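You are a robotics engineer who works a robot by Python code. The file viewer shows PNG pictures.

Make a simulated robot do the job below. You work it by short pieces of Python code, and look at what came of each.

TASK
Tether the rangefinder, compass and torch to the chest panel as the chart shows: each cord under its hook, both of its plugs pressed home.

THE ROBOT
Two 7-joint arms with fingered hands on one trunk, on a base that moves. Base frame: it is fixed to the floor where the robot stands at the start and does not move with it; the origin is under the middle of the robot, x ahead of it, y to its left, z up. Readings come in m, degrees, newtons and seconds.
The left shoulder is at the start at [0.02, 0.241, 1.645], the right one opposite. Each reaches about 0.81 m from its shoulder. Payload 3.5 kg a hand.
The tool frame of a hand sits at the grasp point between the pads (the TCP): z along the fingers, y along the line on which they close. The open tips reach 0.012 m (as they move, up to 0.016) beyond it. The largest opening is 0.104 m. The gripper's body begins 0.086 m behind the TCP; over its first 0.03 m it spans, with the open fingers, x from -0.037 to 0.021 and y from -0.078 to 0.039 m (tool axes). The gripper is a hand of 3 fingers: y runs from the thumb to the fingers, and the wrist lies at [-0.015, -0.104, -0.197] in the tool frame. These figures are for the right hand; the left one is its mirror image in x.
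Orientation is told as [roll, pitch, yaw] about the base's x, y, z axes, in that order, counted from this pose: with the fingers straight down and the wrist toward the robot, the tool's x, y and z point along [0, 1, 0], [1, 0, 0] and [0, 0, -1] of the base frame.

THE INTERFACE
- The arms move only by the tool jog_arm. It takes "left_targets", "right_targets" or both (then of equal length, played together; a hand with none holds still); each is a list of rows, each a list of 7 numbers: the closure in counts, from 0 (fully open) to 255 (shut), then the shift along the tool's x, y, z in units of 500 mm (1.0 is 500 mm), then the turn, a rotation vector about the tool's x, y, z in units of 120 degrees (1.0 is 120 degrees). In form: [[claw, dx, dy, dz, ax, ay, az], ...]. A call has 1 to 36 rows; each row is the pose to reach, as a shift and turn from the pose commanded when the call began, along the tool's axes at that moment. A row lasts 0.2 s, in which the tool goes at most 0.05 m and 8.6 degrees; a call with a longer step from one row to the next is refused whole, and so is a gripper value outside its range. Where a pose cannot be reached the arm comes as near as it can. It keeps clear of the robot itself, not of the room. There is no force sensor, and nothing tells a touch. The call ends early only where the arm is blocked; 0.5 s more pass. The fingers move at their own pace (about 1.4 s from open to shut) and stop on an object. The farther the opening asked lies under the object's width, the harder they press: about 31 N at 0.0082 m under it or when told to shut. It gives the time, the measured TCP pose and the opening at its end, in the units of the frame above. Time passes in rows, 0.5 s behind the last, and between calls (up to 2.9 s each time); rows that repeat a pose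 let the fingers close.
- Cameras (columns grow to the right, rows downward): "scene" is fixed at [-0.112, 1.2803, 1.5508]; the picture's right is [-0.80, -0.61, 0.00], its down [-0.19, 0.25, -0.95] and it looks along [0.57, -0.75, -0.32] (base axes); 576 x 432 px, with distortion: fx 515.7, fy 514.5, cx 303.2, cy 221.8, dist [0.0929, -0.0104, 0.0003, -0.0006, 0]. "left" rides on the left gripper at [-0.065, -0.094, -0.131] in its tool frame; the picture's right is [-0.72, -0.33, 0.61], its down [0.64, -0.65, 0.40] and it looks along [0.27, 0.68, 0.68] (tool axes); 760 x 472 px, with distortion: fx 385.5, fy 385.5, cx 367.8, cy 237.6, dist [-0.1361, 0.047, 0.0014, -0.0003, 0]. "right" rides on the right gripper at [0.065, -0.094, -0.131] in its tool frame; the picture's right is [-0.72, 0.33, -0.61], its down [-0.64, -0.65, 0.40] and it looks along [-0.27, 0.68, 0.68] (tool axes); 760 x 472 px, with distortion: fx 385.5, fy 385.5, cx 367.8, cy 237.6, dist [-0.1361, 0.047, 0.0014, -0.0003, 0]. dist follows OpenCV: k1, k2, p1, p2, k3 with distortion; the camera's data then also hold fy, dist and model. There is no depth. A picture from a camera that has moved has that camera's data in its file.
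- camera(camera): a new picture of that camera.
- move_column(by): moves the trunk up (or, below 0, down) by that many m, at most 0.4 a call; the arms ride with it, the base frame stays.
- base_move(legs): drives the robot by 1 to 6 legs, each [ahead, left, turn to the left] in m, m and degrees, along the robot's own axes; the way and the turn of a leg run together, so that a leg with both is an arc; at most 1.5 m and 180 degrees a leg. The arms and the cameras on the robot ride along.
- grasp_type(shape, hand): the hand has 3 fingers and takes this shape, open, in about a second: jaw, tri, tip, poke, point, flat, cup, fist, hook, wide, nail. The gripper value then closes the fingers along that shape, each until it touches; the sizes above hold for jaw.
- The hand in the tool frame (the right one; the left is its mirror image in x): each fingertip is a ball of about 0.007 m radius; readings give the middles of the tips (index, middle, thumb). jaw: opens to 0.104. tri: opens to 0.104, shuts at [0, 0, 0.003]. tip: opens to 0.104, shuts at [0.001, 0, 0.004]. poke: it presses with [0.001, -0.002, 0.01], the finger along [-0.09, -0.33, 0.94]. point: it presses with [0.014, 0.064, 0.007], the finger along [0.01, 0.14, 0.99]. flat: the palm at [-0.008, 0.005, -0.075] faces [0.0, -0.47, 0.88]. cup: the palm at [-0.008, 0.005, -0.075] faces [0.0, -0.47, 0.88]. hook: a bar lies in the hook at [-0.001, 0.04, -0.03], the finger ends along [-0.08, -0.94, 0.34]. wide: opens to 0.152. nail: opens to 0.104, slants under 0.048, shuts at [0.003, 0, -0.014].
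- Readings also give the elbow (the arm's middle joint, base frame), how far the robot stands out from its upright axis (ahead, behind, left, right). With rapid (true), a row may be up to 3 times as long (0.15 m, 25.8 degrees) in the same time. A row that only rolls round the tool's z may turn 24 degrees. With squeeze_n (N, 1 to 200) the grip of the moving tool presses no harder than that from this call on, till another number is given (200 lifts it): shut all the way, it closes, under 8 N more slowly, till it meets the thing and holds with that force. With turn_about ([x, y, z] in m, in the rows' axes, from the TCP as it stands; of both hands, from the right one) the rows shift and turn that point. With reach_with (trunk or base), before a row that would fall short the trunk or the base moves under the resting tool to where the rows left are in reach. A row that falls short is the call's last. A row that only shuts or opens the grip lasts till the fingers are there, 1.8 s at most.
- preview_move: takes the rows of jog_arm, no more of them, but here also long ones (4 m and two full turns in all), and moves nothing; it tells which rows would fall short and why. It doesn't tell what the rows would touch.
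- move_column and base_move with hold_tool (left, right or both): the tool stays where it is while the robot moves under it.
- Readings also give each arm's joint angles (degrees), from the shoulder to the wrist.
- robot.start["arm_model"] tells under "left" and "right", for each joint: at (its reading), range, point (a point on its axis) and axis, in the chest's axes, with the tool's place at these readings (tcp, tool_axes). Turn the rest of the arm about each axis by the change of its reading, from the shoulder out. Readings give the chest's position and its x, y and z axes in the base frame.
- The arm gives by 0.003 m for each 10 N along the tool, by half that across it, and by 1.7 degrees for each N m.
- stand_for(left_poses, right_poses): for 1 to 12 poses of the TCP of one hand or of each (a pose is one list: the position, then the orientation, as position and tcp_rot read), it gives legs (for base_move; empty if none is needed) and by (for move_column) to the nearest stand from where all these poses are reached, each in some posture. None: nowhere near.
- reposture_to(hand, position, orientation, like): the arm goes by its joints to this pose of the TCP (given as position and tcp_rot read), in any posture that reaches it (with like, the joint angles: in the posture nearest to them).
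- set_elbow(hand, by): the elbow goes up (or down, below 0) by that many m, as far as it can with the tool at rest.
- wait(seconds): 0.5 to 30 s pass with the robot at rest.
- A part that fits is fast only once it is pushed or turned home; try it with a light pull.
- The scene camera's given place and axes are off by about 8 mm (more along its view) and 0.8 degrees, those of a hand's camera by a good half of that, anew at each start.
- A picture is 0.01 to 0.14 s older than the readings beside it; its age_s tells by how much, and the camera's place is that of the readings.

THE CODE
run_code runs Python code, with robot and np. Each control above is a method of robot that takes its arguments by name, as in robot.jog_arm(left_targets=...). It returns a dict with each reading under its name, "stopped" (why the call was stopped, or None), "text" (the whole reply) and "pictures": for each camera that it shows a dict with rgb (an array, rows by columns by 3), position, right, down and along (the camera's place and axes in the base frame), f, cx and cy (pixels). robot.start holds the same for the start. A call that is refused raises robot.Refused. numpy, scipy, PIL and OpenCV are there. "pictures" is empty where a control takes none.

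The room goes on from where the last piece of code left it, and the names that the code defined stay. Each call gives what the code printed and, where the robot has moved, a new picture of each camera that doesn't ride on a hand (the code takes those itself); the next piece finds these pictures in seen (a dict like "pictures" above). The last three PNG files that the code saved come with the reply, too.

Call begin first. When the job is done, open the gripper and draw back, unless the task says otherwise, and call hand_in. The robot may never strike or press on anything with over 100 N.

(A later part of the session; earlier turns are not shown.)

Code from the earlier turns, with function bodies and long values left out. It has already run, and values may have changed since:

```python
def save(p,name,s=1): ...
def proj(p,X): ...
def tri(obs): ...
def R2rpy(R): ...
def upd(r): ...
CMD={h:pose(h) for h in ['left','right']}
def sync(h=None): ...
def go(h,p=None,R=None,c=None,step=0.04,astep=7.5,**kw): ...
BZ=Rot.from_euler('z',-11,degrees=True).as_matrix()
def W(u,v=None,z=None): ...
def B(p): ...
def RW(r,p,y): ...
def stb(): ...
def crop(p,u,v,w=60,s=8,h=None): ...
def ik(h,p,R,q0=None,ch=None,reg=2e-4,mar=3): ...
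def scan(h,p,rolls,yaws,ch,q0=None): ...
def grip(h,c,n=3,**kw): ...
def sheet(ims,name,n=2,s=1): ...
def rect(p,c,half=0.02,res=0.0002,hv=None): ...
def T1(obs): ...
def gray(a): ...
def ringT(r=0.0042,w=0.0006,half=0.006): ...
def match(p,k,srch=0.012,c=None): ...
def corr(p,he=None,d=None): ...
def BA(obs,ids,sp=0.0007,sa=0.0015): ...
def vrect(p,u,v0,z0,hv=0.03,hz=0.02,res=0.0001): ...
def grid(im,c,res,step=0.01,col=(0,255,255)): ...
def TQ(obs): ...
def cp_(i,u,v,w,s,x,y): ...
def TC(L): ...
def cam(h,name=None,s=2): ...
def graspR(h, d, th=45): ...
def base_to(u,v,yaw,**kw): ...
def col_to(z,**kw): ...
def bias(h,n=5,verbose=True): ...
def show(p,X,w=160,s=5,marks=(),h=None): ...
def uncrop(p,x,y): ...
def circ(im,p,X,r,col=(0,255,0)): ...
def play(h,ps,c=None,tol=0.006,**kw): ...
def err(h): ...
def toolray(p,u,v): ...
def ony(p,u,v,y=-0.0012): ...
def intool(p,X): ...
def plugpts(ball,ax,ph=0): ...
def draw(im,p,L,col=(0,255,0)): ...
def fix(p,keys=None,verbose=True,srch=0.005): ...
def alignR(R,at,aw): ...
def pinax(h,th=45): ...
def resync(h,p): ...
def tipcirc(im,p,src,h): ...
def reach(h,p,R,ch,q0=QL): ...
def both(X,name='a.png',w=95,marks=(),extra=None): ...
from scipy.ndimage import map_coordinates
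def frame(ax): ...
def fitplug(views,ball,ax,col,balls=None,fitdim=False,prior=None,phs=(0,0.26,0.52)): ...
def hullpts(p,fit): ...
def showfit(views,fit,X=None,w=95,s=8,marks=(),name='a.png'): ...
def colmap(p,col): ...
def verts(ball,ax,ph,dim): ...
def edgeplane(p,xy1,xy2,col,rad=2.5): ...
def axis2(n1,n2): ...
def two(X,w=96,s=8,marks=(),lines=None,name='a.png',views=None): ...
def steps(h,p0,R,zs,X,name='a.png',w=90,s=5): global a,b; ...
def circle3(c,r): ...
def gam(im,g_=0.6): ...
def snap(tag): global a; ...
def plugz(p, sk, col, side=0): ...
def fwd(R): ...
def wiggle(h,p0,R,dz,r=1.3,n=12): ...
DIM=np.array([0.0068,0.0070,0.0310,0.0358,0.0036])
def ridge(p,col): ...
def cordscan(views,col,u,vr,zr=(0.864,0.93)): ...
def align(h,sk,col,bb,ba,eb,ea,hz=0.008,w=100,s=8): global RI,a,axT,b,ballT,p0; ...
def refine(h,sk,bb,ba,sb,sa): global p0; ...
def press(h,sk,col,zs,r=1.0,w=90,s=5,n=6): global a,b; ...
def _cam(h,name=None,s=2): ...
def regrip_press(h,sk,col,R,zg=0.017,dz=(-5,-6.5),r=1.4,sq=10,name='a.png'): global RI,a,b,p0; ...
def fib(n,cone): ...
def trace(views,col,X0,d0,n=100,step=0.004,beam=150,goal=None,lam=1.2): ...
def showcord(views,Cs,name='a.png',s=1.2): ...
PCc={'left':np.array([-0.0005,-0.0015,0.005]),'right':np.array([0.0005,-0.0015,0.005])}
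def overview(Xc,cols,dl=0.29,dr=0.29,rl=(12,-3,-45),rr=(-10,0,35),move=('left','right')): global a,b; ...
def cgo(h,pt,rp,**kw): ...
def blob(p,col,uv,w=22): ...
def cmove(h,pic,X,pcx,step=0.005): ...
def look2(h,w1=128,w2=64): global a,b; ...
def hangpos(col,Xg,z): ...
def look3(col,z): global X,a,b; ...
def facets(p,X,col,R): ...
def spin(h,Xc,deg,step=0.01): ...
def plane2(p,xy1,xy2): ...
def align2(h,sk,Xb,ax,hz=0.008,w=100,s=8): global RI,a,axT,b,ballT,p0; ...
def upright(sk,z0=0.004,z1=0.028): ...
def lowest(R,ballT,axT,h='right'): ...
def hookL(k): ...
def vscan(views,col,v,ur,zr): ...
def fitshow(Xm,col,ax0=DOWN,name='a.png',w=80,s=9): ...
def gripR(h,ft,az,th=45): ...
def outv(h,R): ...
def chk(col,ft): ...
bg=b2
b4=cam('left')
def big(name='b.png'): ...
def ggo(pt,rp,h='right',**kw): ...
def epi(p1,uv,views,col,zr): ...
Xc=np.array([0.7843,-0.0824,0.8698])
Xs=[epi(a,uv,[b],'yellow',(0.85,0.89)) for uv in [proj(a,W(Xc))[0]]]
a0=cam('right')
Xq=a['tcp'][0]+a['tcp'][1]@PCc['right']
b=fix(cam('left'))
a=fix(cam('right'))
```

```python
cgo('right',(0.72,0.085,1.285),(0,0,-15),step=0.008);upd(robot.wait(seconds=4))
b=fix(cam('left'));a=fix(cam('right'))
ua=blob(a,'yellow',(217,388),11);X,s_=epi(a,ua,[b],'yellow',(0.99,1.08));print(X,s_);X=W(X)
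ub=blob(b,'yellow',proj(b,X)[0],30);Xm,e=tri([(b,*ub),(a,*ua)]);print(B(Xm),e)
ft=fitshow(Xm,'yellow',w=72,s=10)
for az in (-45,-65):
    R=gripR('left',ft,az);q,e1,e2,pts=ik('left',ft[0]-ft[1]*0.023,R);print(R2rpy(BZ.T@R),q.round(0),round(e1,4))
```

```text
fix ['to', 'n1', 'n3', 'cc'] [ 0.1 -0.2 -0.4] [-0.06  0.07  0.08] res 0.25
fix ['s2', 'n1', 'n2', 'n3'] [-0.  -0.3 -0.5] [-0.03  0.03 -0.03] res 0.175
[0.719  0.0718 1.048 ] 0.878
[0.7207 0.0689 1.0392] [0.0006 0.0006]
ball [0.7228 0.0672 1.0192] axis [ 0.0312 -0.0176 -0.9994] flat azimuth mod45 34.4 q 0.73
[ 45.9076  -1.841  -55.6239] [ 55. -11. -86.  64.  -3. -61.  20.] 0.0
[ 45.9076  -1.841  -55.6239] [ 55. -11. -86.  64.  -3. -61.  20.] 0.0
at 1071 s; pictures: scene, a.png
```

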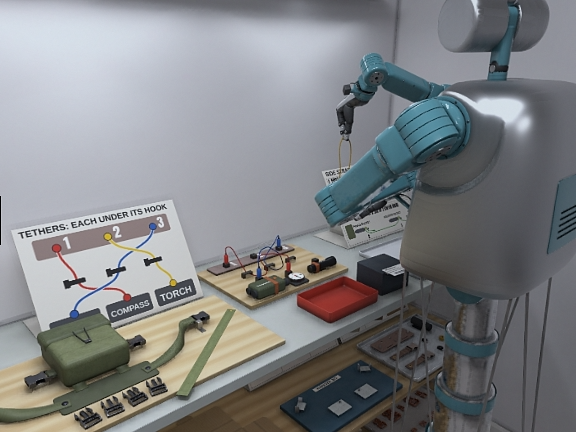

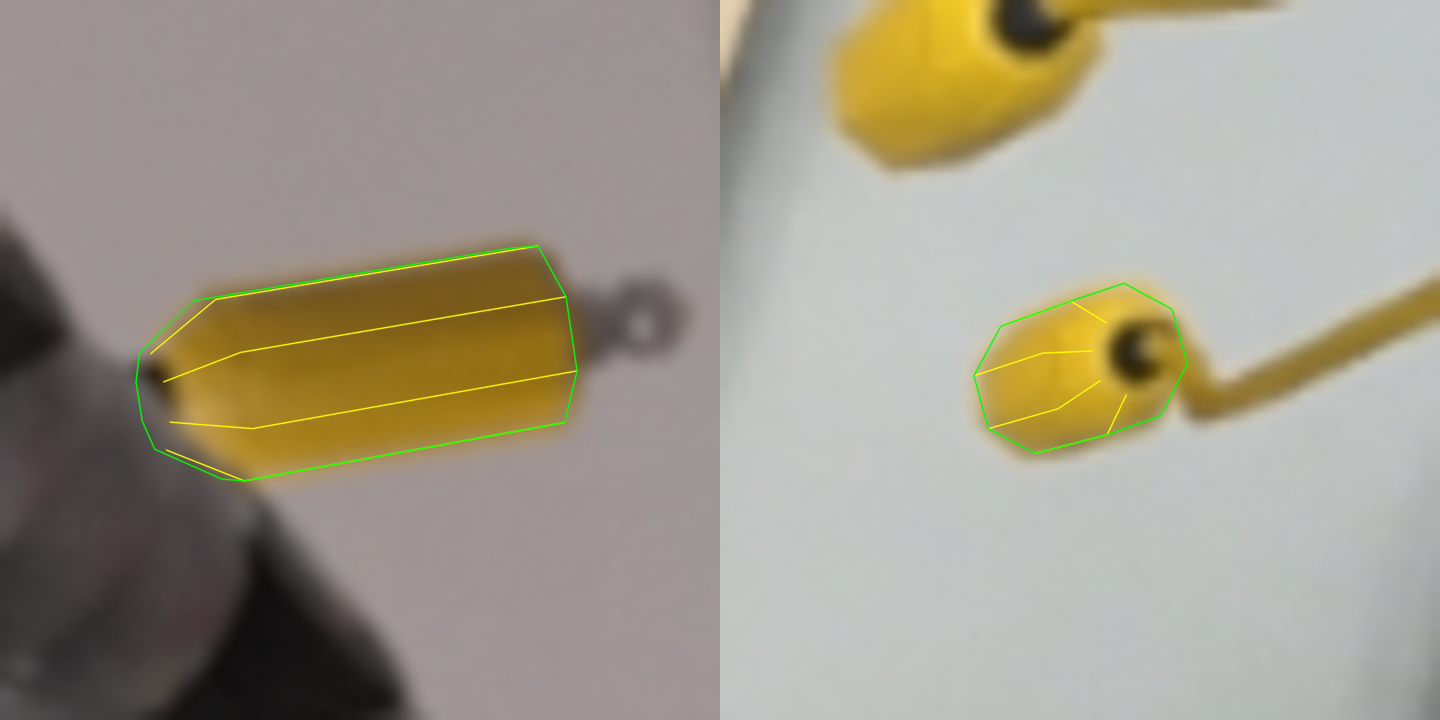

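```python
RT=gripR('left',ft,-55);Xg=ft[0]-ft[1]*0.0235;pcg=np.array([-0.0002,-0.0015,0.0038])
resync('left',b)
go('left',Xg-RT@pcg-outv('left',RT)*0.075,RT,step=0.015,astep=5)
go('left',Xg-RT@pcg-outv('left',RT)*0.035,RT,step=0.008)
b=fix(cam('left'));a_top=fix(cam('right'));print(intool(b,Xg))
print(cmove('left',b,Xg,pcg,0.005));upd(robot.wait(seconds=1))
b=fix(cam('left'));a_now=fix(cam('right'));a=a_top
ft,Xg=chk('yellow',ft);a=a_now
i1=show(a,Xg,64,12,[Xg]);tipcirc(i1,a,b,'left');draw(i1,a,[hullpts(a,ft)]);save(i1,'c.png')
```

```text
fix ['to', 'n3'] [ 0.5 -0.7  0.9] [-0.02 -0.06 -0.04] res 0.15
fix ['s2', 'n1', 'n2', 'n3'] [-0.2  0.3 -0.5] [0.01 0.03 0.03] res 0.175
[ 0.0267 -0.0042  0.0284]
[28.4796 22.869   2.1493]
fix ['to', 'n3'] [ 0.2 -0.6 -0.5] [-0.02  0.    0.04] res 0.125
fix ['s2', 'n1', 'n2', 'n3'] [-0.2  0.4 -0.5] [0.02 0.03 0.01] res 0.175
ball [0.7229 0.0671 1.0193] axis [ 0.0236 -0.0046 -0.9997] flat azimuth mod45 33.7 q 0.73
[-0.0003  0.0023  0.0052] out 0.003461586704569573 down 0.003918783883410404
want [ 45.9792  -0.9661 -56.3383] have [ 45.8883  -1.7159 -55.4615]
at 1078 s; pictures: scene, b.png, a.png, c.png
```

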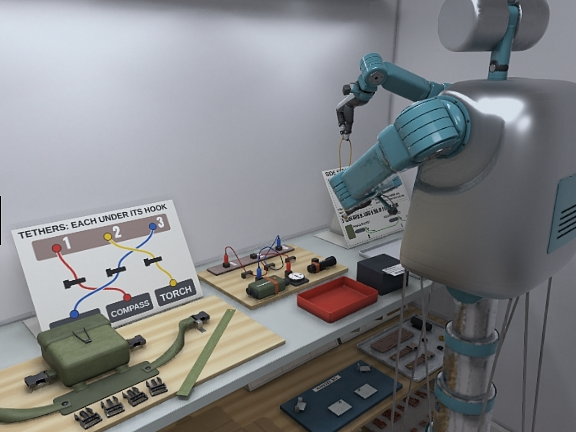

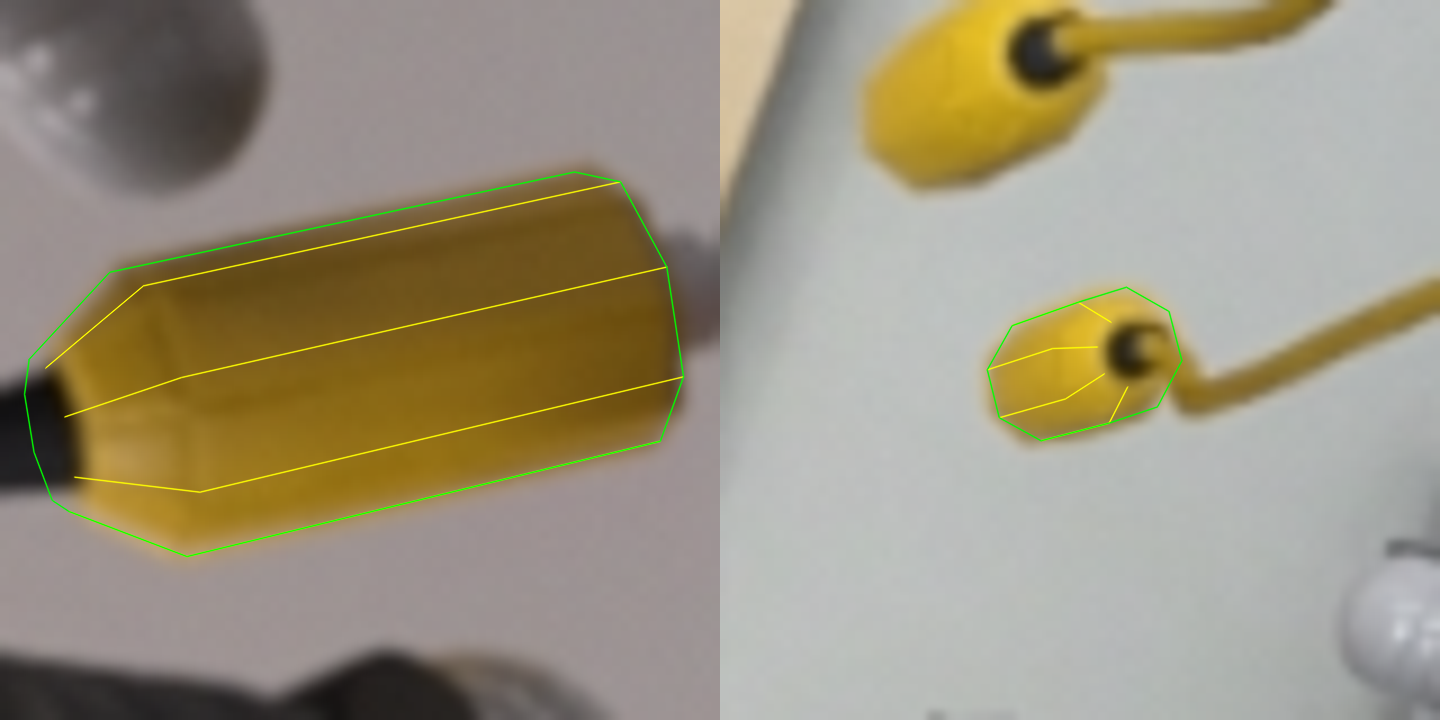

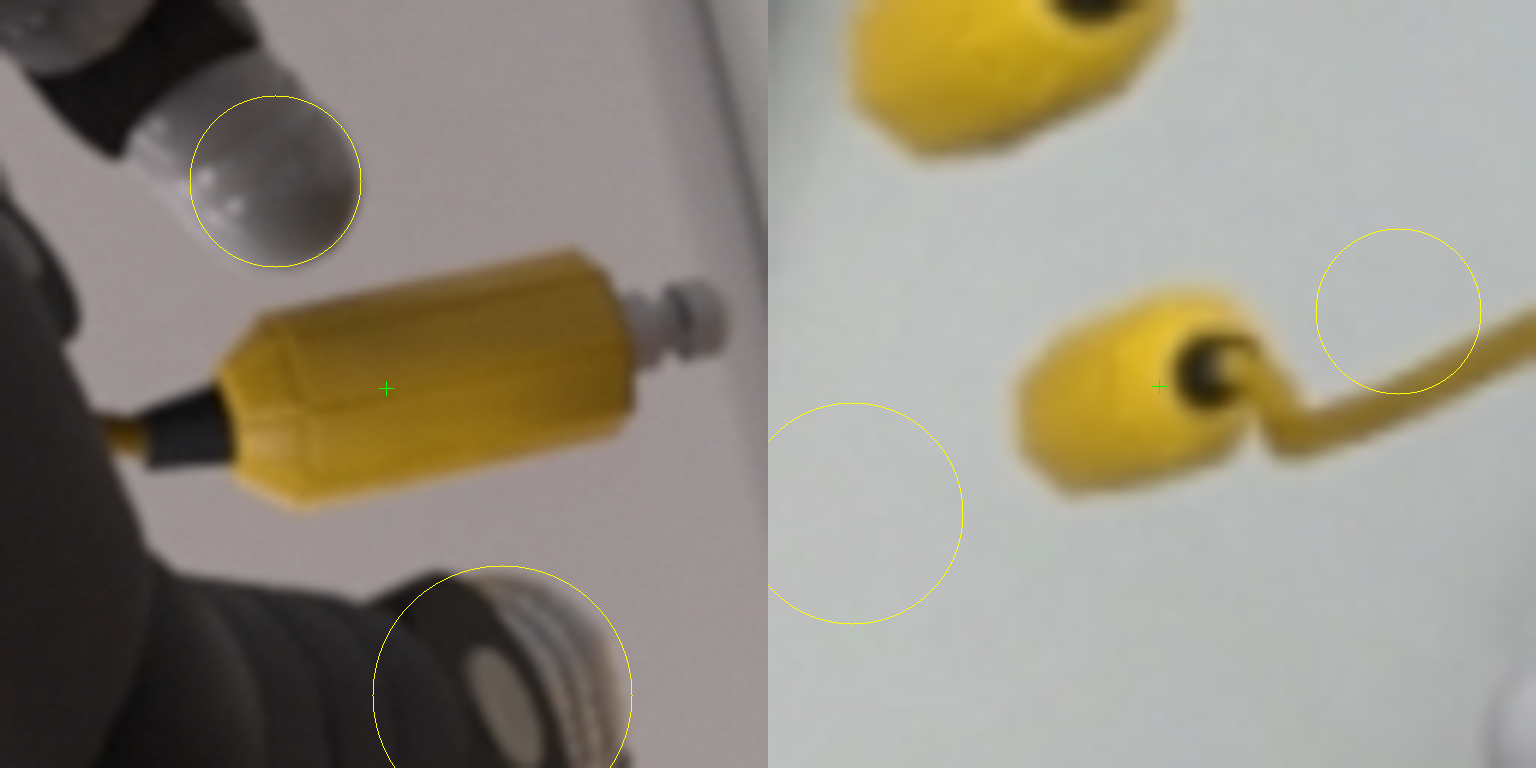

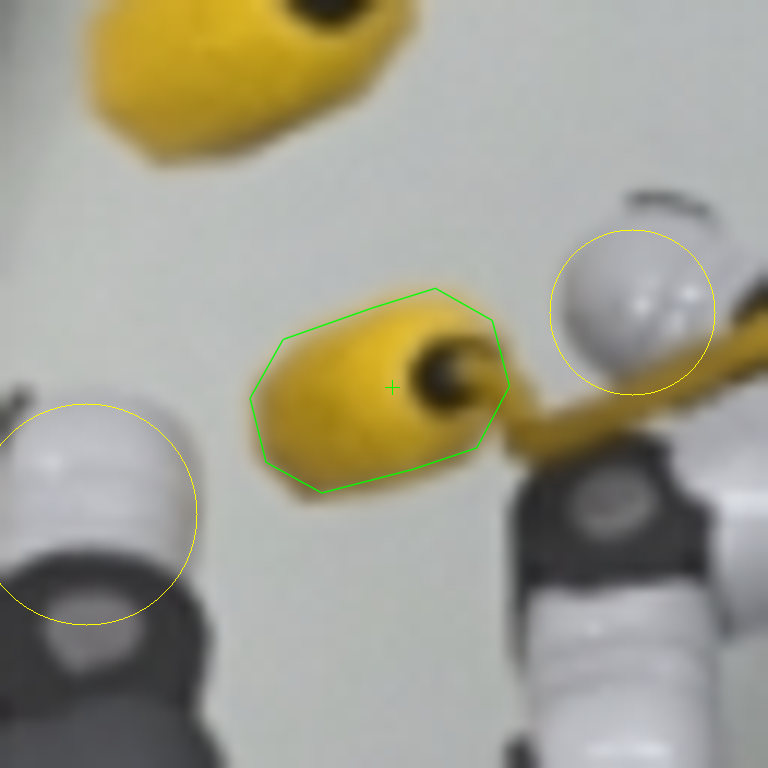

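```python
import inspect
stb()
print(B(Xg), B(ft[0]), B(ft[1]))
resync('left',b)
pcg=np.array([-0.0002,-0.001,0.0038])
print(R2rpy(BZ.T@RT))
go('left',Xg-RT@pcg,RT,step=0.004)
upd(robot.wait(seconds=0.5))
b=fix(cam('left'));a=fix(cam('right'))
save(np.hstack([b['rgb'],a['rgb']]),'c.png')
```

```text
left B [0.7178 0.0678 1.0466] [ 45.9  -1.7 -55.5] gap 0.0297 tip q [54.9, -10.4, -85.1, 65.2, -2.9, -62.6, 19.0] elb [0.448 0.34  1.233]
right B [0.7211 0.0838 1.2927] [  0.2   0.1 -15.3] gap 0.0002 tip q [87.8, 23.5, -69.1, 97.1, 50.5, -105.9, 78.5] elb [ 0.523 -0.153  1.396]
t 1078.2 base [0.19   0.1725] 2.6 chest [0.1989 0.1704 1.405 ] [0.9891, -0.1454, -0.0231] [-0.495, 0.259] [0.569, 0.24, 0.302, 0.405]
[0.7223 0.0672 1.0423] [0.7229 0.0671 1.0193] [ 0.0236 -0.0046 -0.9997]
[ 45.9076  -1.841  -55.6239]
fix ['to', 'n3'] [-0.3 -0.4 -0.6] [-0.02  0.01  0.01] res 0.05
fix ['s2', 'n1', 'n2', 'n3'] [-0.1  0.3 -0.5] [0.   0.03 0.02] res 0.125
at 1079 s; pictures: scene, c.png
```

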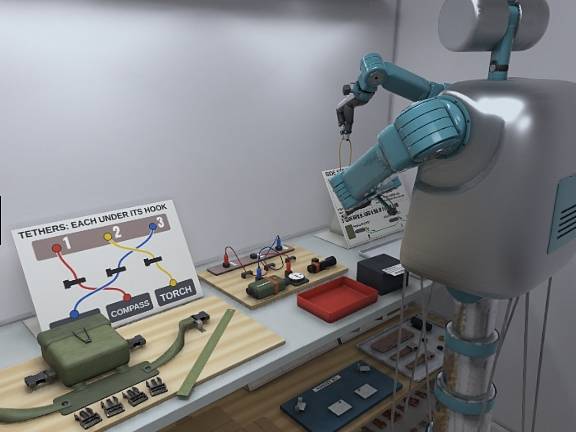

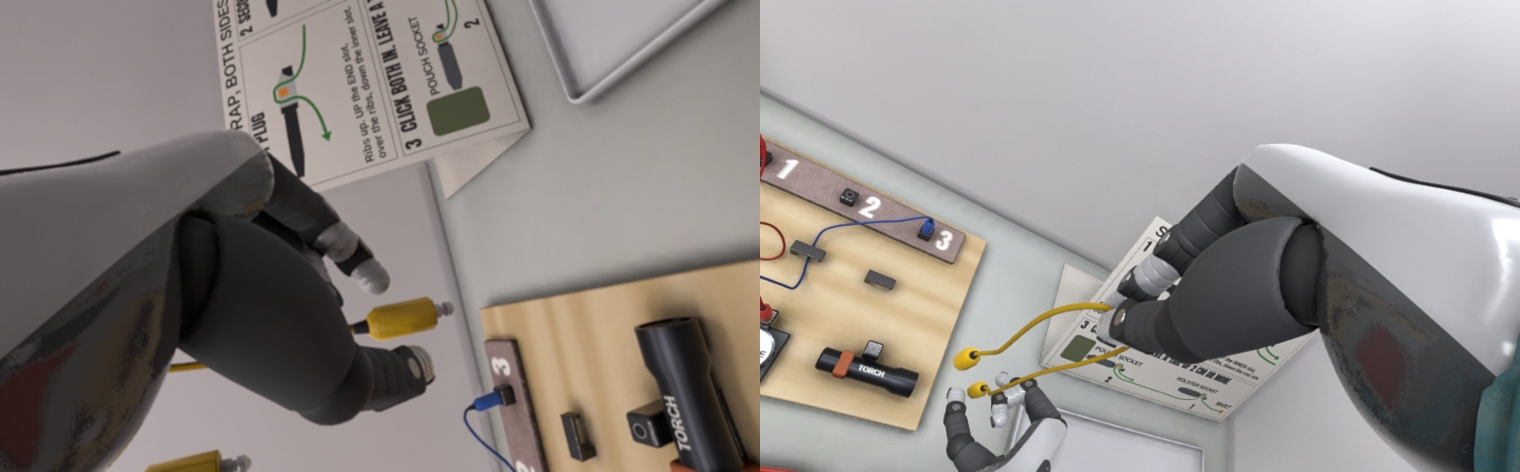

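```python
ft,Xg=chk('yellow' if 'yellow' in inspect.getsource(colmap) else 'y',ft)
```

```text
ball [0.7232 0.0672 1.0192] axis [ 0.0382 -0.0034 -0.9993] flat azimuth mod45 34.7 q 0.71
[-0.0002 -0.0006  0.0036] out 0.002389464580188202 down 0.002690383487492362
want [ 46.6901  -1.4041 -55.3198] have [ 45.8833  -2.2142 -56.185 ]
at 1079 s; pictures: b.png, a.png
```

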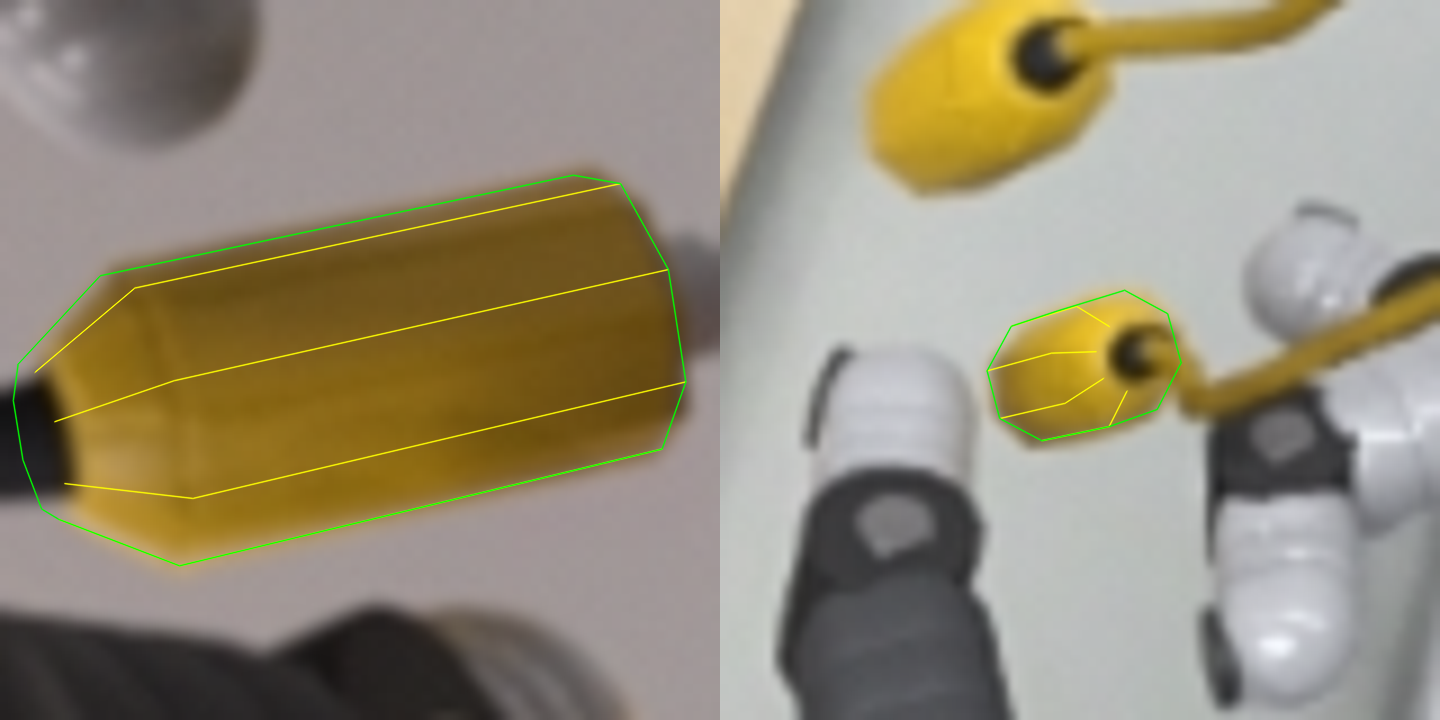

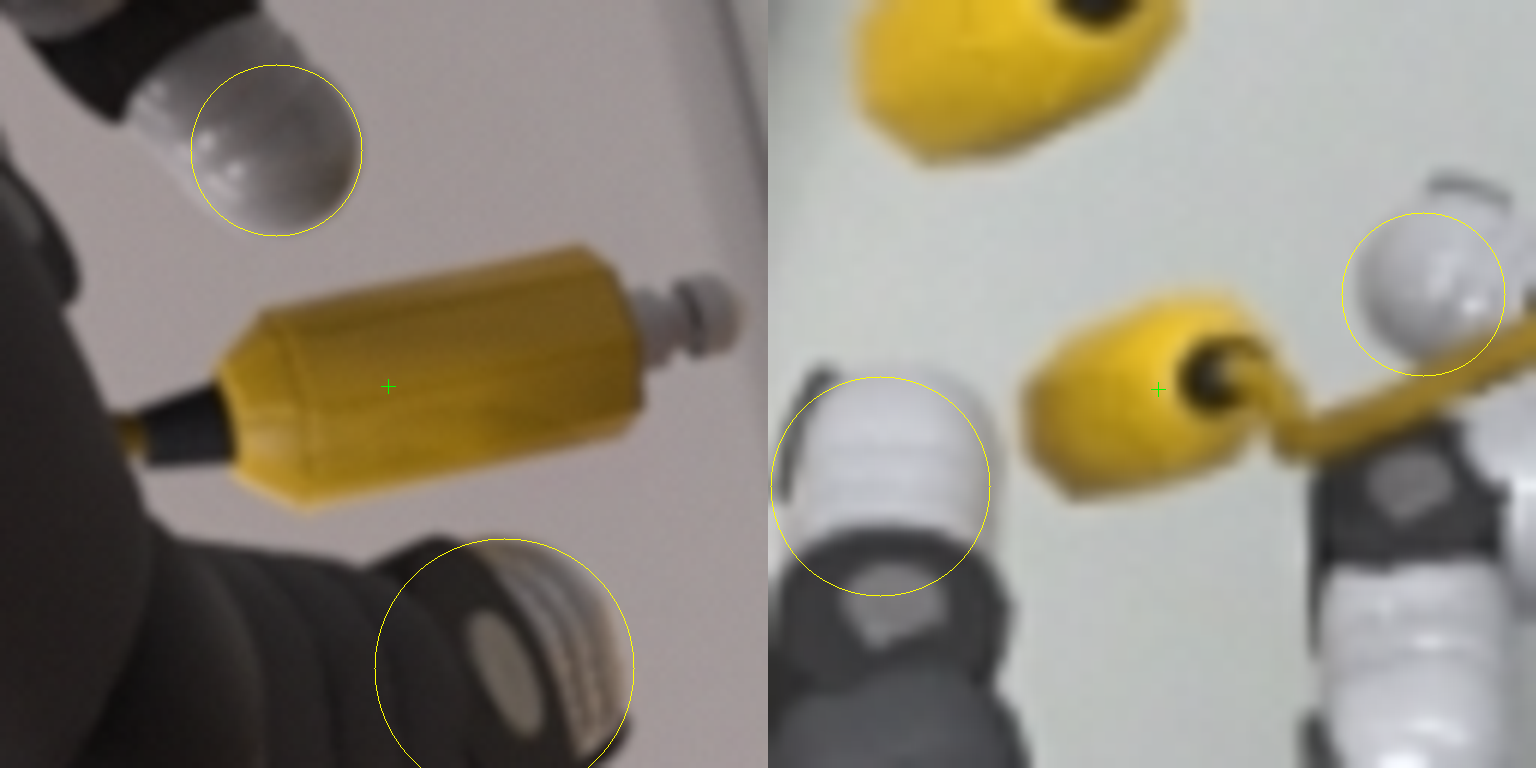

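```python
print(DIM)
bl,axx,ph,dim=ft[:4]
vd=bl-axx*0.016-b['position'];vd-= (vd@axx)*axx;vd/=np.linalg.norm(vd);sd=np.cross(axx,vd)
ss=np.arange(-0.008,0.00801,0.0002)
G=b['rgb'].astype('f4')
pr=[]
for s_ in ss:
    X=np.array([bl-axx*t+sd*s_ for t in np.arange(0.011,0.021,0.0003)]);uv=proj(b,X)
    pr.append([map_coordinates(G[...,k],[uv[:,1],uv[:,0]],order=1).mean() for k in range(3)])
pr=np.array(pr)
for s_,p_,d_ in zip(ss,pr,np.gradient(pr[:,0])): print(round(s_*1000,1),p_.round(0),round(d_,1))
V=verts(*ft[:4]);c=V[:8].mean(0)
print([(round((v-c)@sd*1000,2),round((v-c)@vd*1000,2)) for v in V[:8]])
print('sd',B(sd),'vd',B(vd))
```

```text
[0.0068 0.007  0.031  0.0358 0.0036]
-8.0 [162. 150. 149.] 0.6
-7.8 [163. 150. 146.] 0.5
-7.6 [163. 149. 142.] -0.2
-7.4 [162. 146. 134.] -1.6
-7.2 [160. 141. 123.] -3.6
-7.0 [155. 133. 107.] -5.5
-6.8 [149. 124.  88.] -6.2
-6.6 [143. 115.  70.] -5.4
-6.4 [138. 108.  54.] -3.6
-6.2 [135. 103.  41.] -2.0
-6.0 [134. 101.  33.] -1.4
-5.8 [133.  99.  26.] -1.5
-5.6 [131.  98.  22.] -1.7
-5.4 [129.  96.  18.] -1.7
-5.2 [128.  94.  17.] -1.3
-5.0 [127.  94.  16.] -0.7
-4.8 [126.  93.  16.] -0.3
-4.6 [126.  93.  16.] -0.3
-4.4 [126.  93.  17.] -0.4
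-4.2 [125.  93.  17.] -0.4
-4.0 [125.  93.  18.] -0.3
-3.8 [125.  92.  18.] -0.3
-3.6 [124.  92.  18.] -0.2
-3.4 [124.  92.  18.] -0.0
-3.2 [124.  92.  18.] 0.2
-3.0 [125.  92.  18.] 0.5
-2.8 [125.  93.  18.] 0.7
-2.6 [126.  93.  19.] 0.8
-2.4 [127.  94.  19.] 0.8
-2.2 [127.  95.  20.] 0.8
-2.0 [128.  95.  20.] 0.8
-1.8 [129.  96.  21.] 0.4
-1.6 [129.  96.  21.] -0.2
-1.4 [129.  95.  21.] -1.0
-1.2 [127.  94.  19.] -1.5
-1.0 [126.  93.  18.] -1.4
-0.8 [125.  92.  17.] -0.8
-0.6 [124.  92.  18.] -0.2
-0.4 [124.  92.  19.] 0.1
-0.2 [124.  92.  20.] -0.1
-0.0 [124.  92.  22.] -0.5
0.2 [123.  92.  23.] -1.0
0.4 [122.  91.  24.] -1.2
0.6 [121.  90.  25.] -1.1
0.8 [120.  89.  26.] -1.0
1.0 [119.  89.  27.] -1.1
1.2 [118.  88.  27.] -1.2
1.4 [116.  87.  27.] -1.1
1.6 [115.  86.  27.] -1.0
1.8 [114.  86.  28.] -1.0
2.0 [113.  85.  28.] -0.9
2.2 [112.  84.  28.] -0.7
2.4 [112.  84.  28.] -0.4
2.6 [112.  84.  28.] -0.2
2.8 [111.  83.  28.] -0.2
3.0 [111.  83.  28.] -0.1
3.2 [111.  83.  28.] -0.1
3.4 [111.  83.  28.] -0.3
3.6 [111.  83.  28.] -0.7
3.8 [110.  83.  27.] -1.1
4.0 [108.  81.  26.] -1.4
4.2 [107.  80.  25.] -1.5
4.4 [105.  79.  24.] -0.7
4.6 [105.  79.  25.] 0.7
4.8 [107.  80.  27.] 2.2
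5.0 [110.  83.  31.] 3.2
5.2 [113.  86.  36.] 3.3
5.4 [116.  89.  40.] 2.8
5.6 [119.  92.  45.] 2.1
5.8 [120.  94.  50.] 1.6
6.0 [122.  96.  55.] 2.0
6.2 [124. 100.  63.] 3.4
6.4 [129. 106.  74.] 5.6
6.6 [135. 114.  88.] 7.6
6.8 [144. 125. 105.] 8.0
7.0 [151. 134. 120.] 6.4
7.2 [157. 142. 132.] 4.1
7.4 [160. 146. 140.] 2.0
7.6 [161. 149. 145.] 0.5
7.8 [161. 150. 148.] -0.3
8.0 [160. 150. 149.] -0.5
[(np.float64(3.83), np.float64(5.62)), (np.float64(6.68), np.float64(1.27)), (np.float64(5.62), np.float64(-3.83)), (np.float64(1.27), np.float64(-6.68)), (np.float64(-3.83), np.float64(-5.62)), (np.float64(-6.68), np.float64(-1.27)), (np.float64(-5.62), np.float64(3.83)), (np.float64(-1.27), np.float64(6.68))]
sd [ 0.0255 -0.9997  0.0043] vd [0.9989 0.0256 0.0381]
at 1079 s; pictures: none, as the robot has not moved
```

```python
go('left',CMD['left'][0]-outv('left',RT)*0.0002,None)
grip('left',212,3);b1=cam('left')
grip('left',255,6,squeeze_n=4);b2=cam('left');a=fix(cam('right'))
ims=[np.array(crop(p,400,312,110,3)[0]) for p in (b1,b2,bg,b4)]
save(np.hstack(ims),'a.png');save(show(a,Xg,80,8),'b.png')
```

```text
left gap 0.0165 [[-0.0017, 0.0113, 0.0038], [0.0086, -0.0043, -0.0546], [-0.0003, -0.0136, 0.0016]]
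left gap 0.0157 [[-0.0017, 0.0113, 0.0038], [0.008, -0.0029, -0.0553], [-0.0003, -0.0136, 0.0016]]
fix ['s2', 'n1', 'n2', 'n3'] [-0.1  0.4 -0.5] [0.01 0.03 0.03] res 0.15
at 1083 s; pictures: scene, a.png, b.png
```

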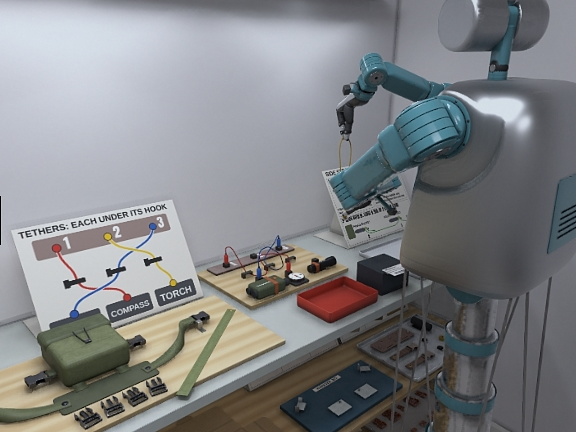

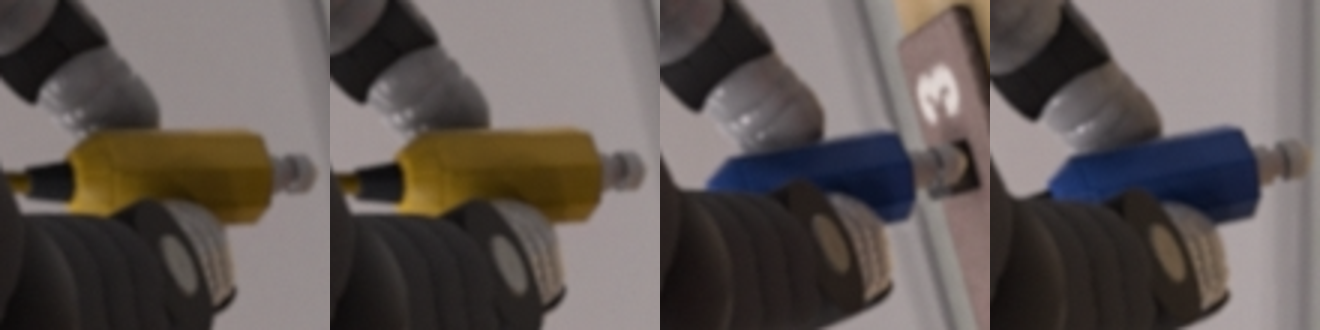

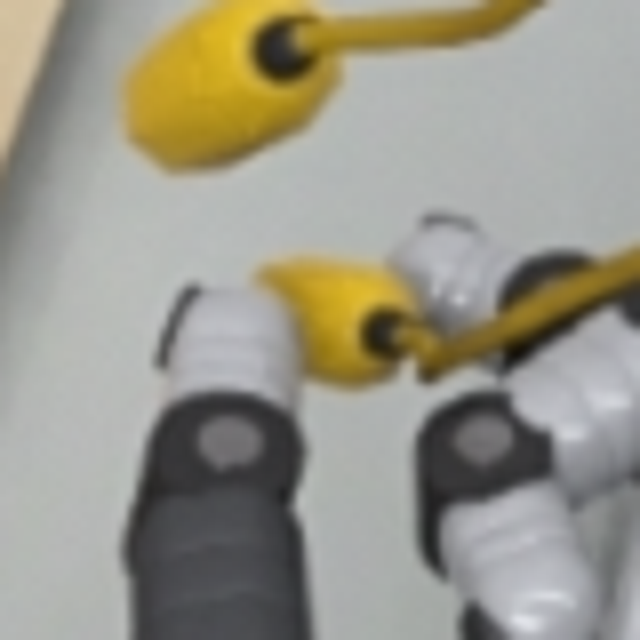

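```python
grip('left',195,4,squeeze_n=10)
go('left',CMD['left'][0]-outv('left',RT)*0.0017,None);upd(robot.wait(seconds=1.0))
b=fix(cam('left'));a=fix(cam('right'))
ft,Xg=chk('yellow',ft)
```

```text
left gap 0.0243 [[0.0002, 0.0191, 0.0037], [0.0098, -0.002, -0.0482], [-0.0001, -0.0195, 0.0023]]
fix ['to', 'n3'] [ 0.6 -1.   0.9] [-0.03 -0.08 -0.02] res 0.175
fix ['s2', 'n1', 'n2', 'n3'] [-0.1  0.4 -0.5] [0.01 0.03 0.03] res 0.15
ball [0.7281 0.0706 1.0193] axis [ 0.2322  0.1574 -0.9599] flat azimuth mod45 4.4 q 0.71
[-0.0004 -0.0012  0.0057] out 0.003701390513563681 down 0.004302099904213488
want [ 60.6977  -4.4097 -40.5588] have [ 45.966   -2.2573 -56.2179]
at 1086 s; pictures: scene, b.png, a.png
```

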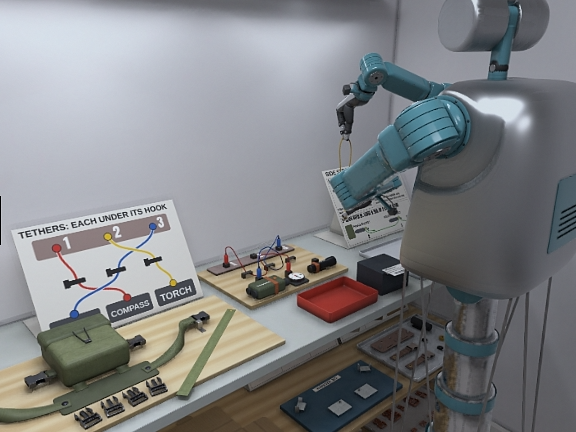

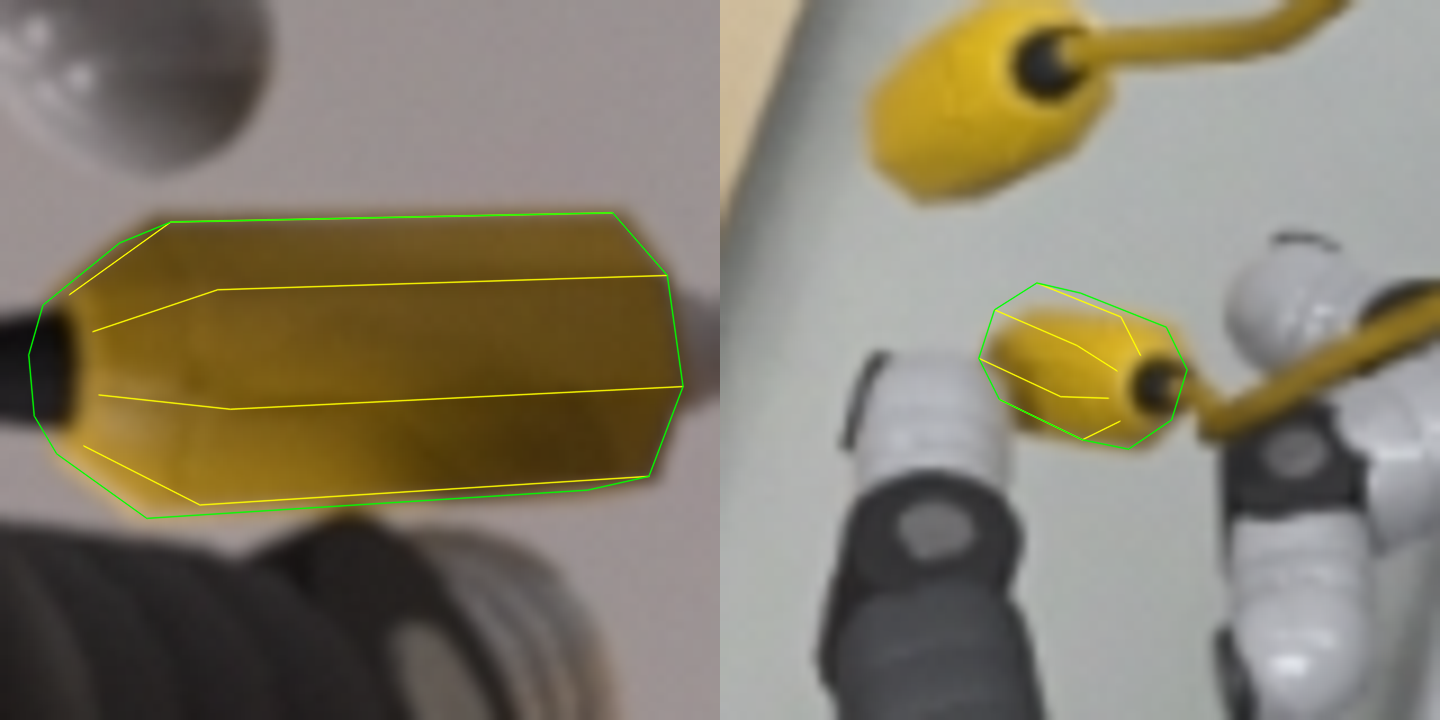

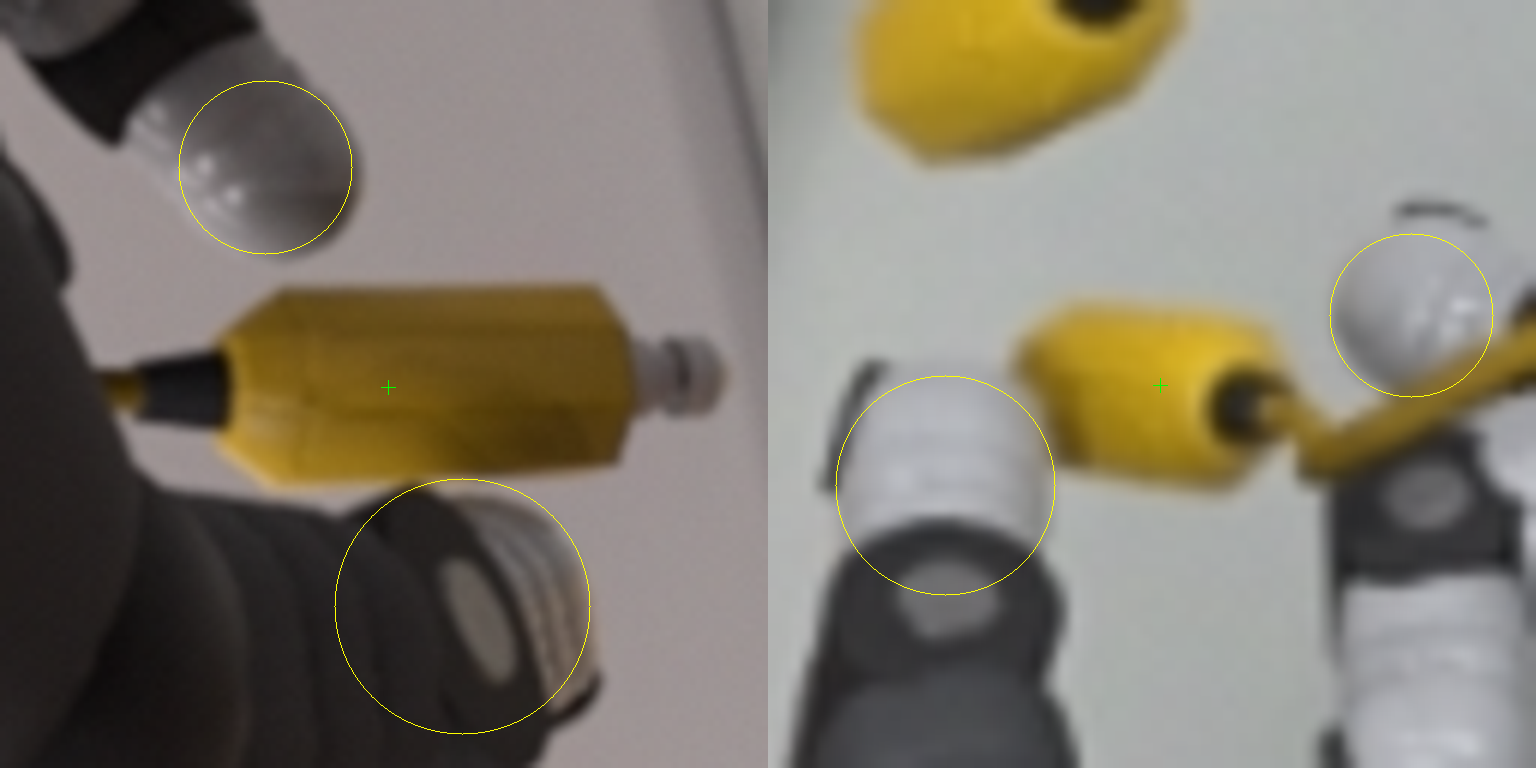

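```python
grip('left',170,4)
upd(robot.wait(seconds=2.0))
b=fix(cam('left'));a=fix(cam('right'))
ft,Xg=chk('yellow',ft)
save(np.hstack([show(b,Xg+[0,0,0.03],260,3),show(a,Xg+[0,0,0.03],260,3)]),'c.png')
```

```text
left gap 0.0327 [[0.0006, 0.0239, 0.0044], [0.0094, -0.003, -0.0467], [0.001, -0.0249, 0.0029]]
fix ['to', 'n3'] [ 0.5 -1.3  1. ] [-0.03 -0.09 -0.02] res 0.2
fix ['s2', 'n1', 'n2', 'n3'] [-0.1  0.4 -0.5] [0.01 0.03 0.03] res 0.15
ball [0.7273 0.0707 1.0194] axis [ 0.2122  0.1673 -0.9628] flat azimuth mod45 6.0 q 0.74
[-0.0005 -0.0014  0.0053] out 0.003394867071836337 down 0.004153480579236668
want [ 60.2813  -3.5476 -38.9776] have [ 45.9745  -2.2666 -56.2216]
at 1090 s; pictures: scene, b.png, a.png, c.png
```

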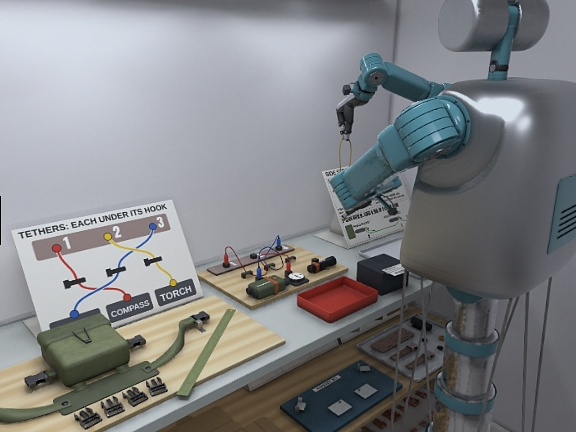

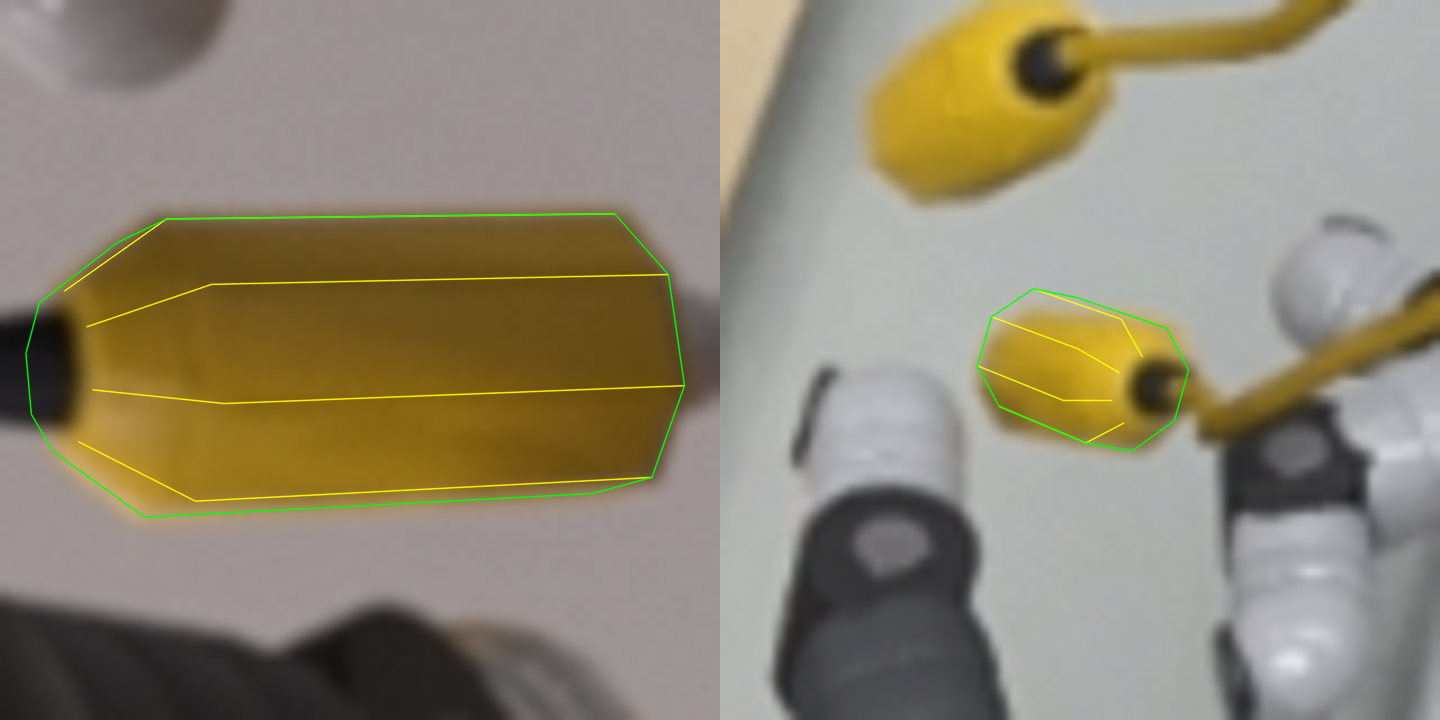

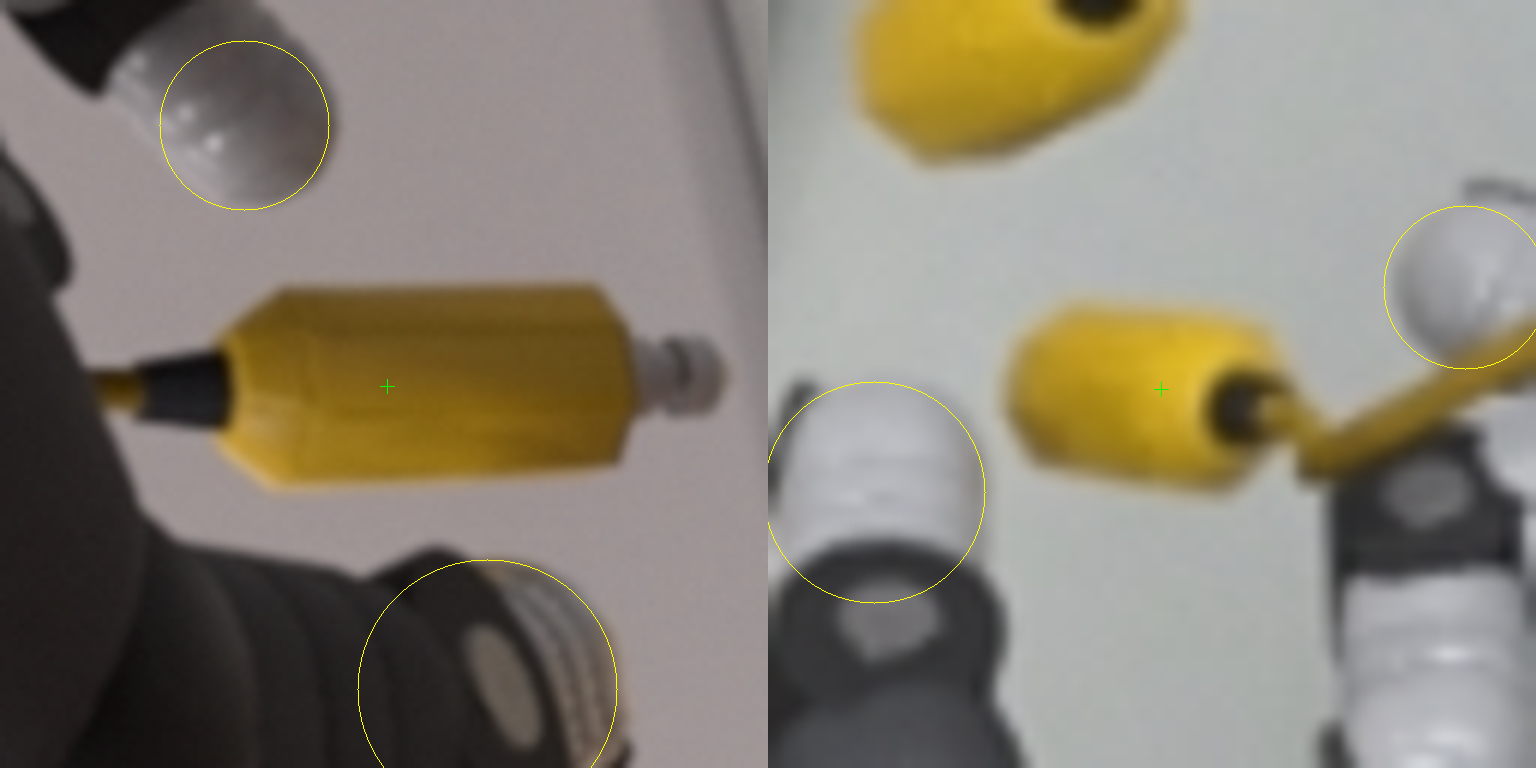

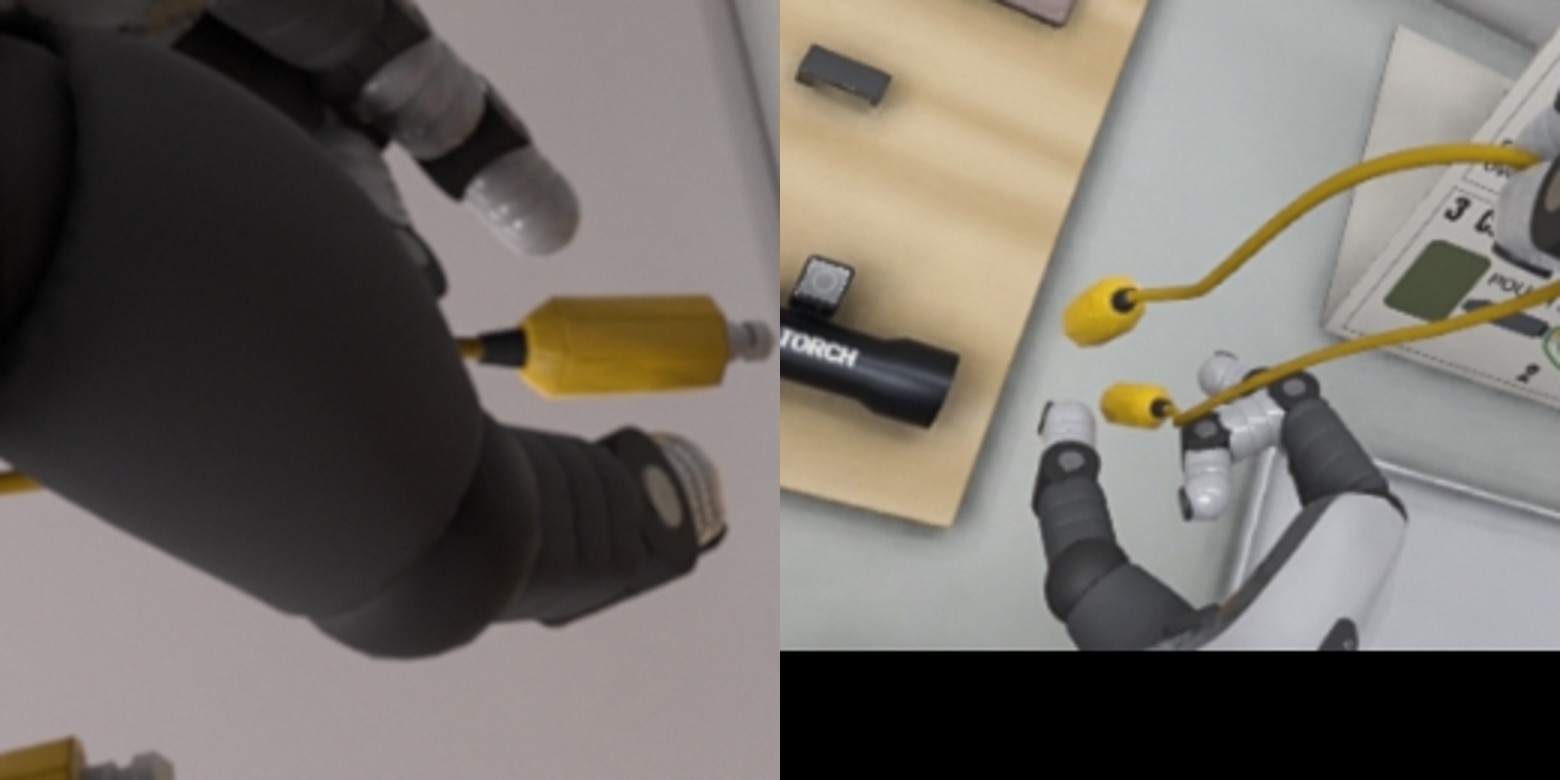

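```python
res=[]
for ax0 in [W(0.1,0.15,-1),W(0.15,0.17,-1),W(0.05,0.15,-1)]:
    ax0=ax0/np.linalg.norm(ax0)
    f_=fitplug([b,a],Xg+ax0*0.023,ax0,'yellow',phs=(0,0.2,0.4,0.6));res.append(f_);print(B(f_[0]),B(f_[1]),f_[2],f_[4])
ft=max(res,key=lambda f:f[4])
ims=[]
for p,w,s in ((b,100,7),(a,50,14)):
    im=show(p,ft[0]-ft[1]*0.02,w,s);draw(im,p,[hullpts(p,ft)]);ims.append(im)
save(np.hstack(ims),'a.png')
```

```text
[0.7273 0.0707 1.0194] [ 0.2124  0.1674 -0.9627] 0.128927384052063 0.737158592518584
[0.7273 0.0707 1.0194] [ 0.2116  0.1673 -0.9629] 0.12875554092283525 0.738668346583172
[0.7273 0.0707 1.0193] [ 0.2122  0.167  -0.9629] 0.12750363984308027 0.7344610257915722
at 1090 s; pictures: a.png
```

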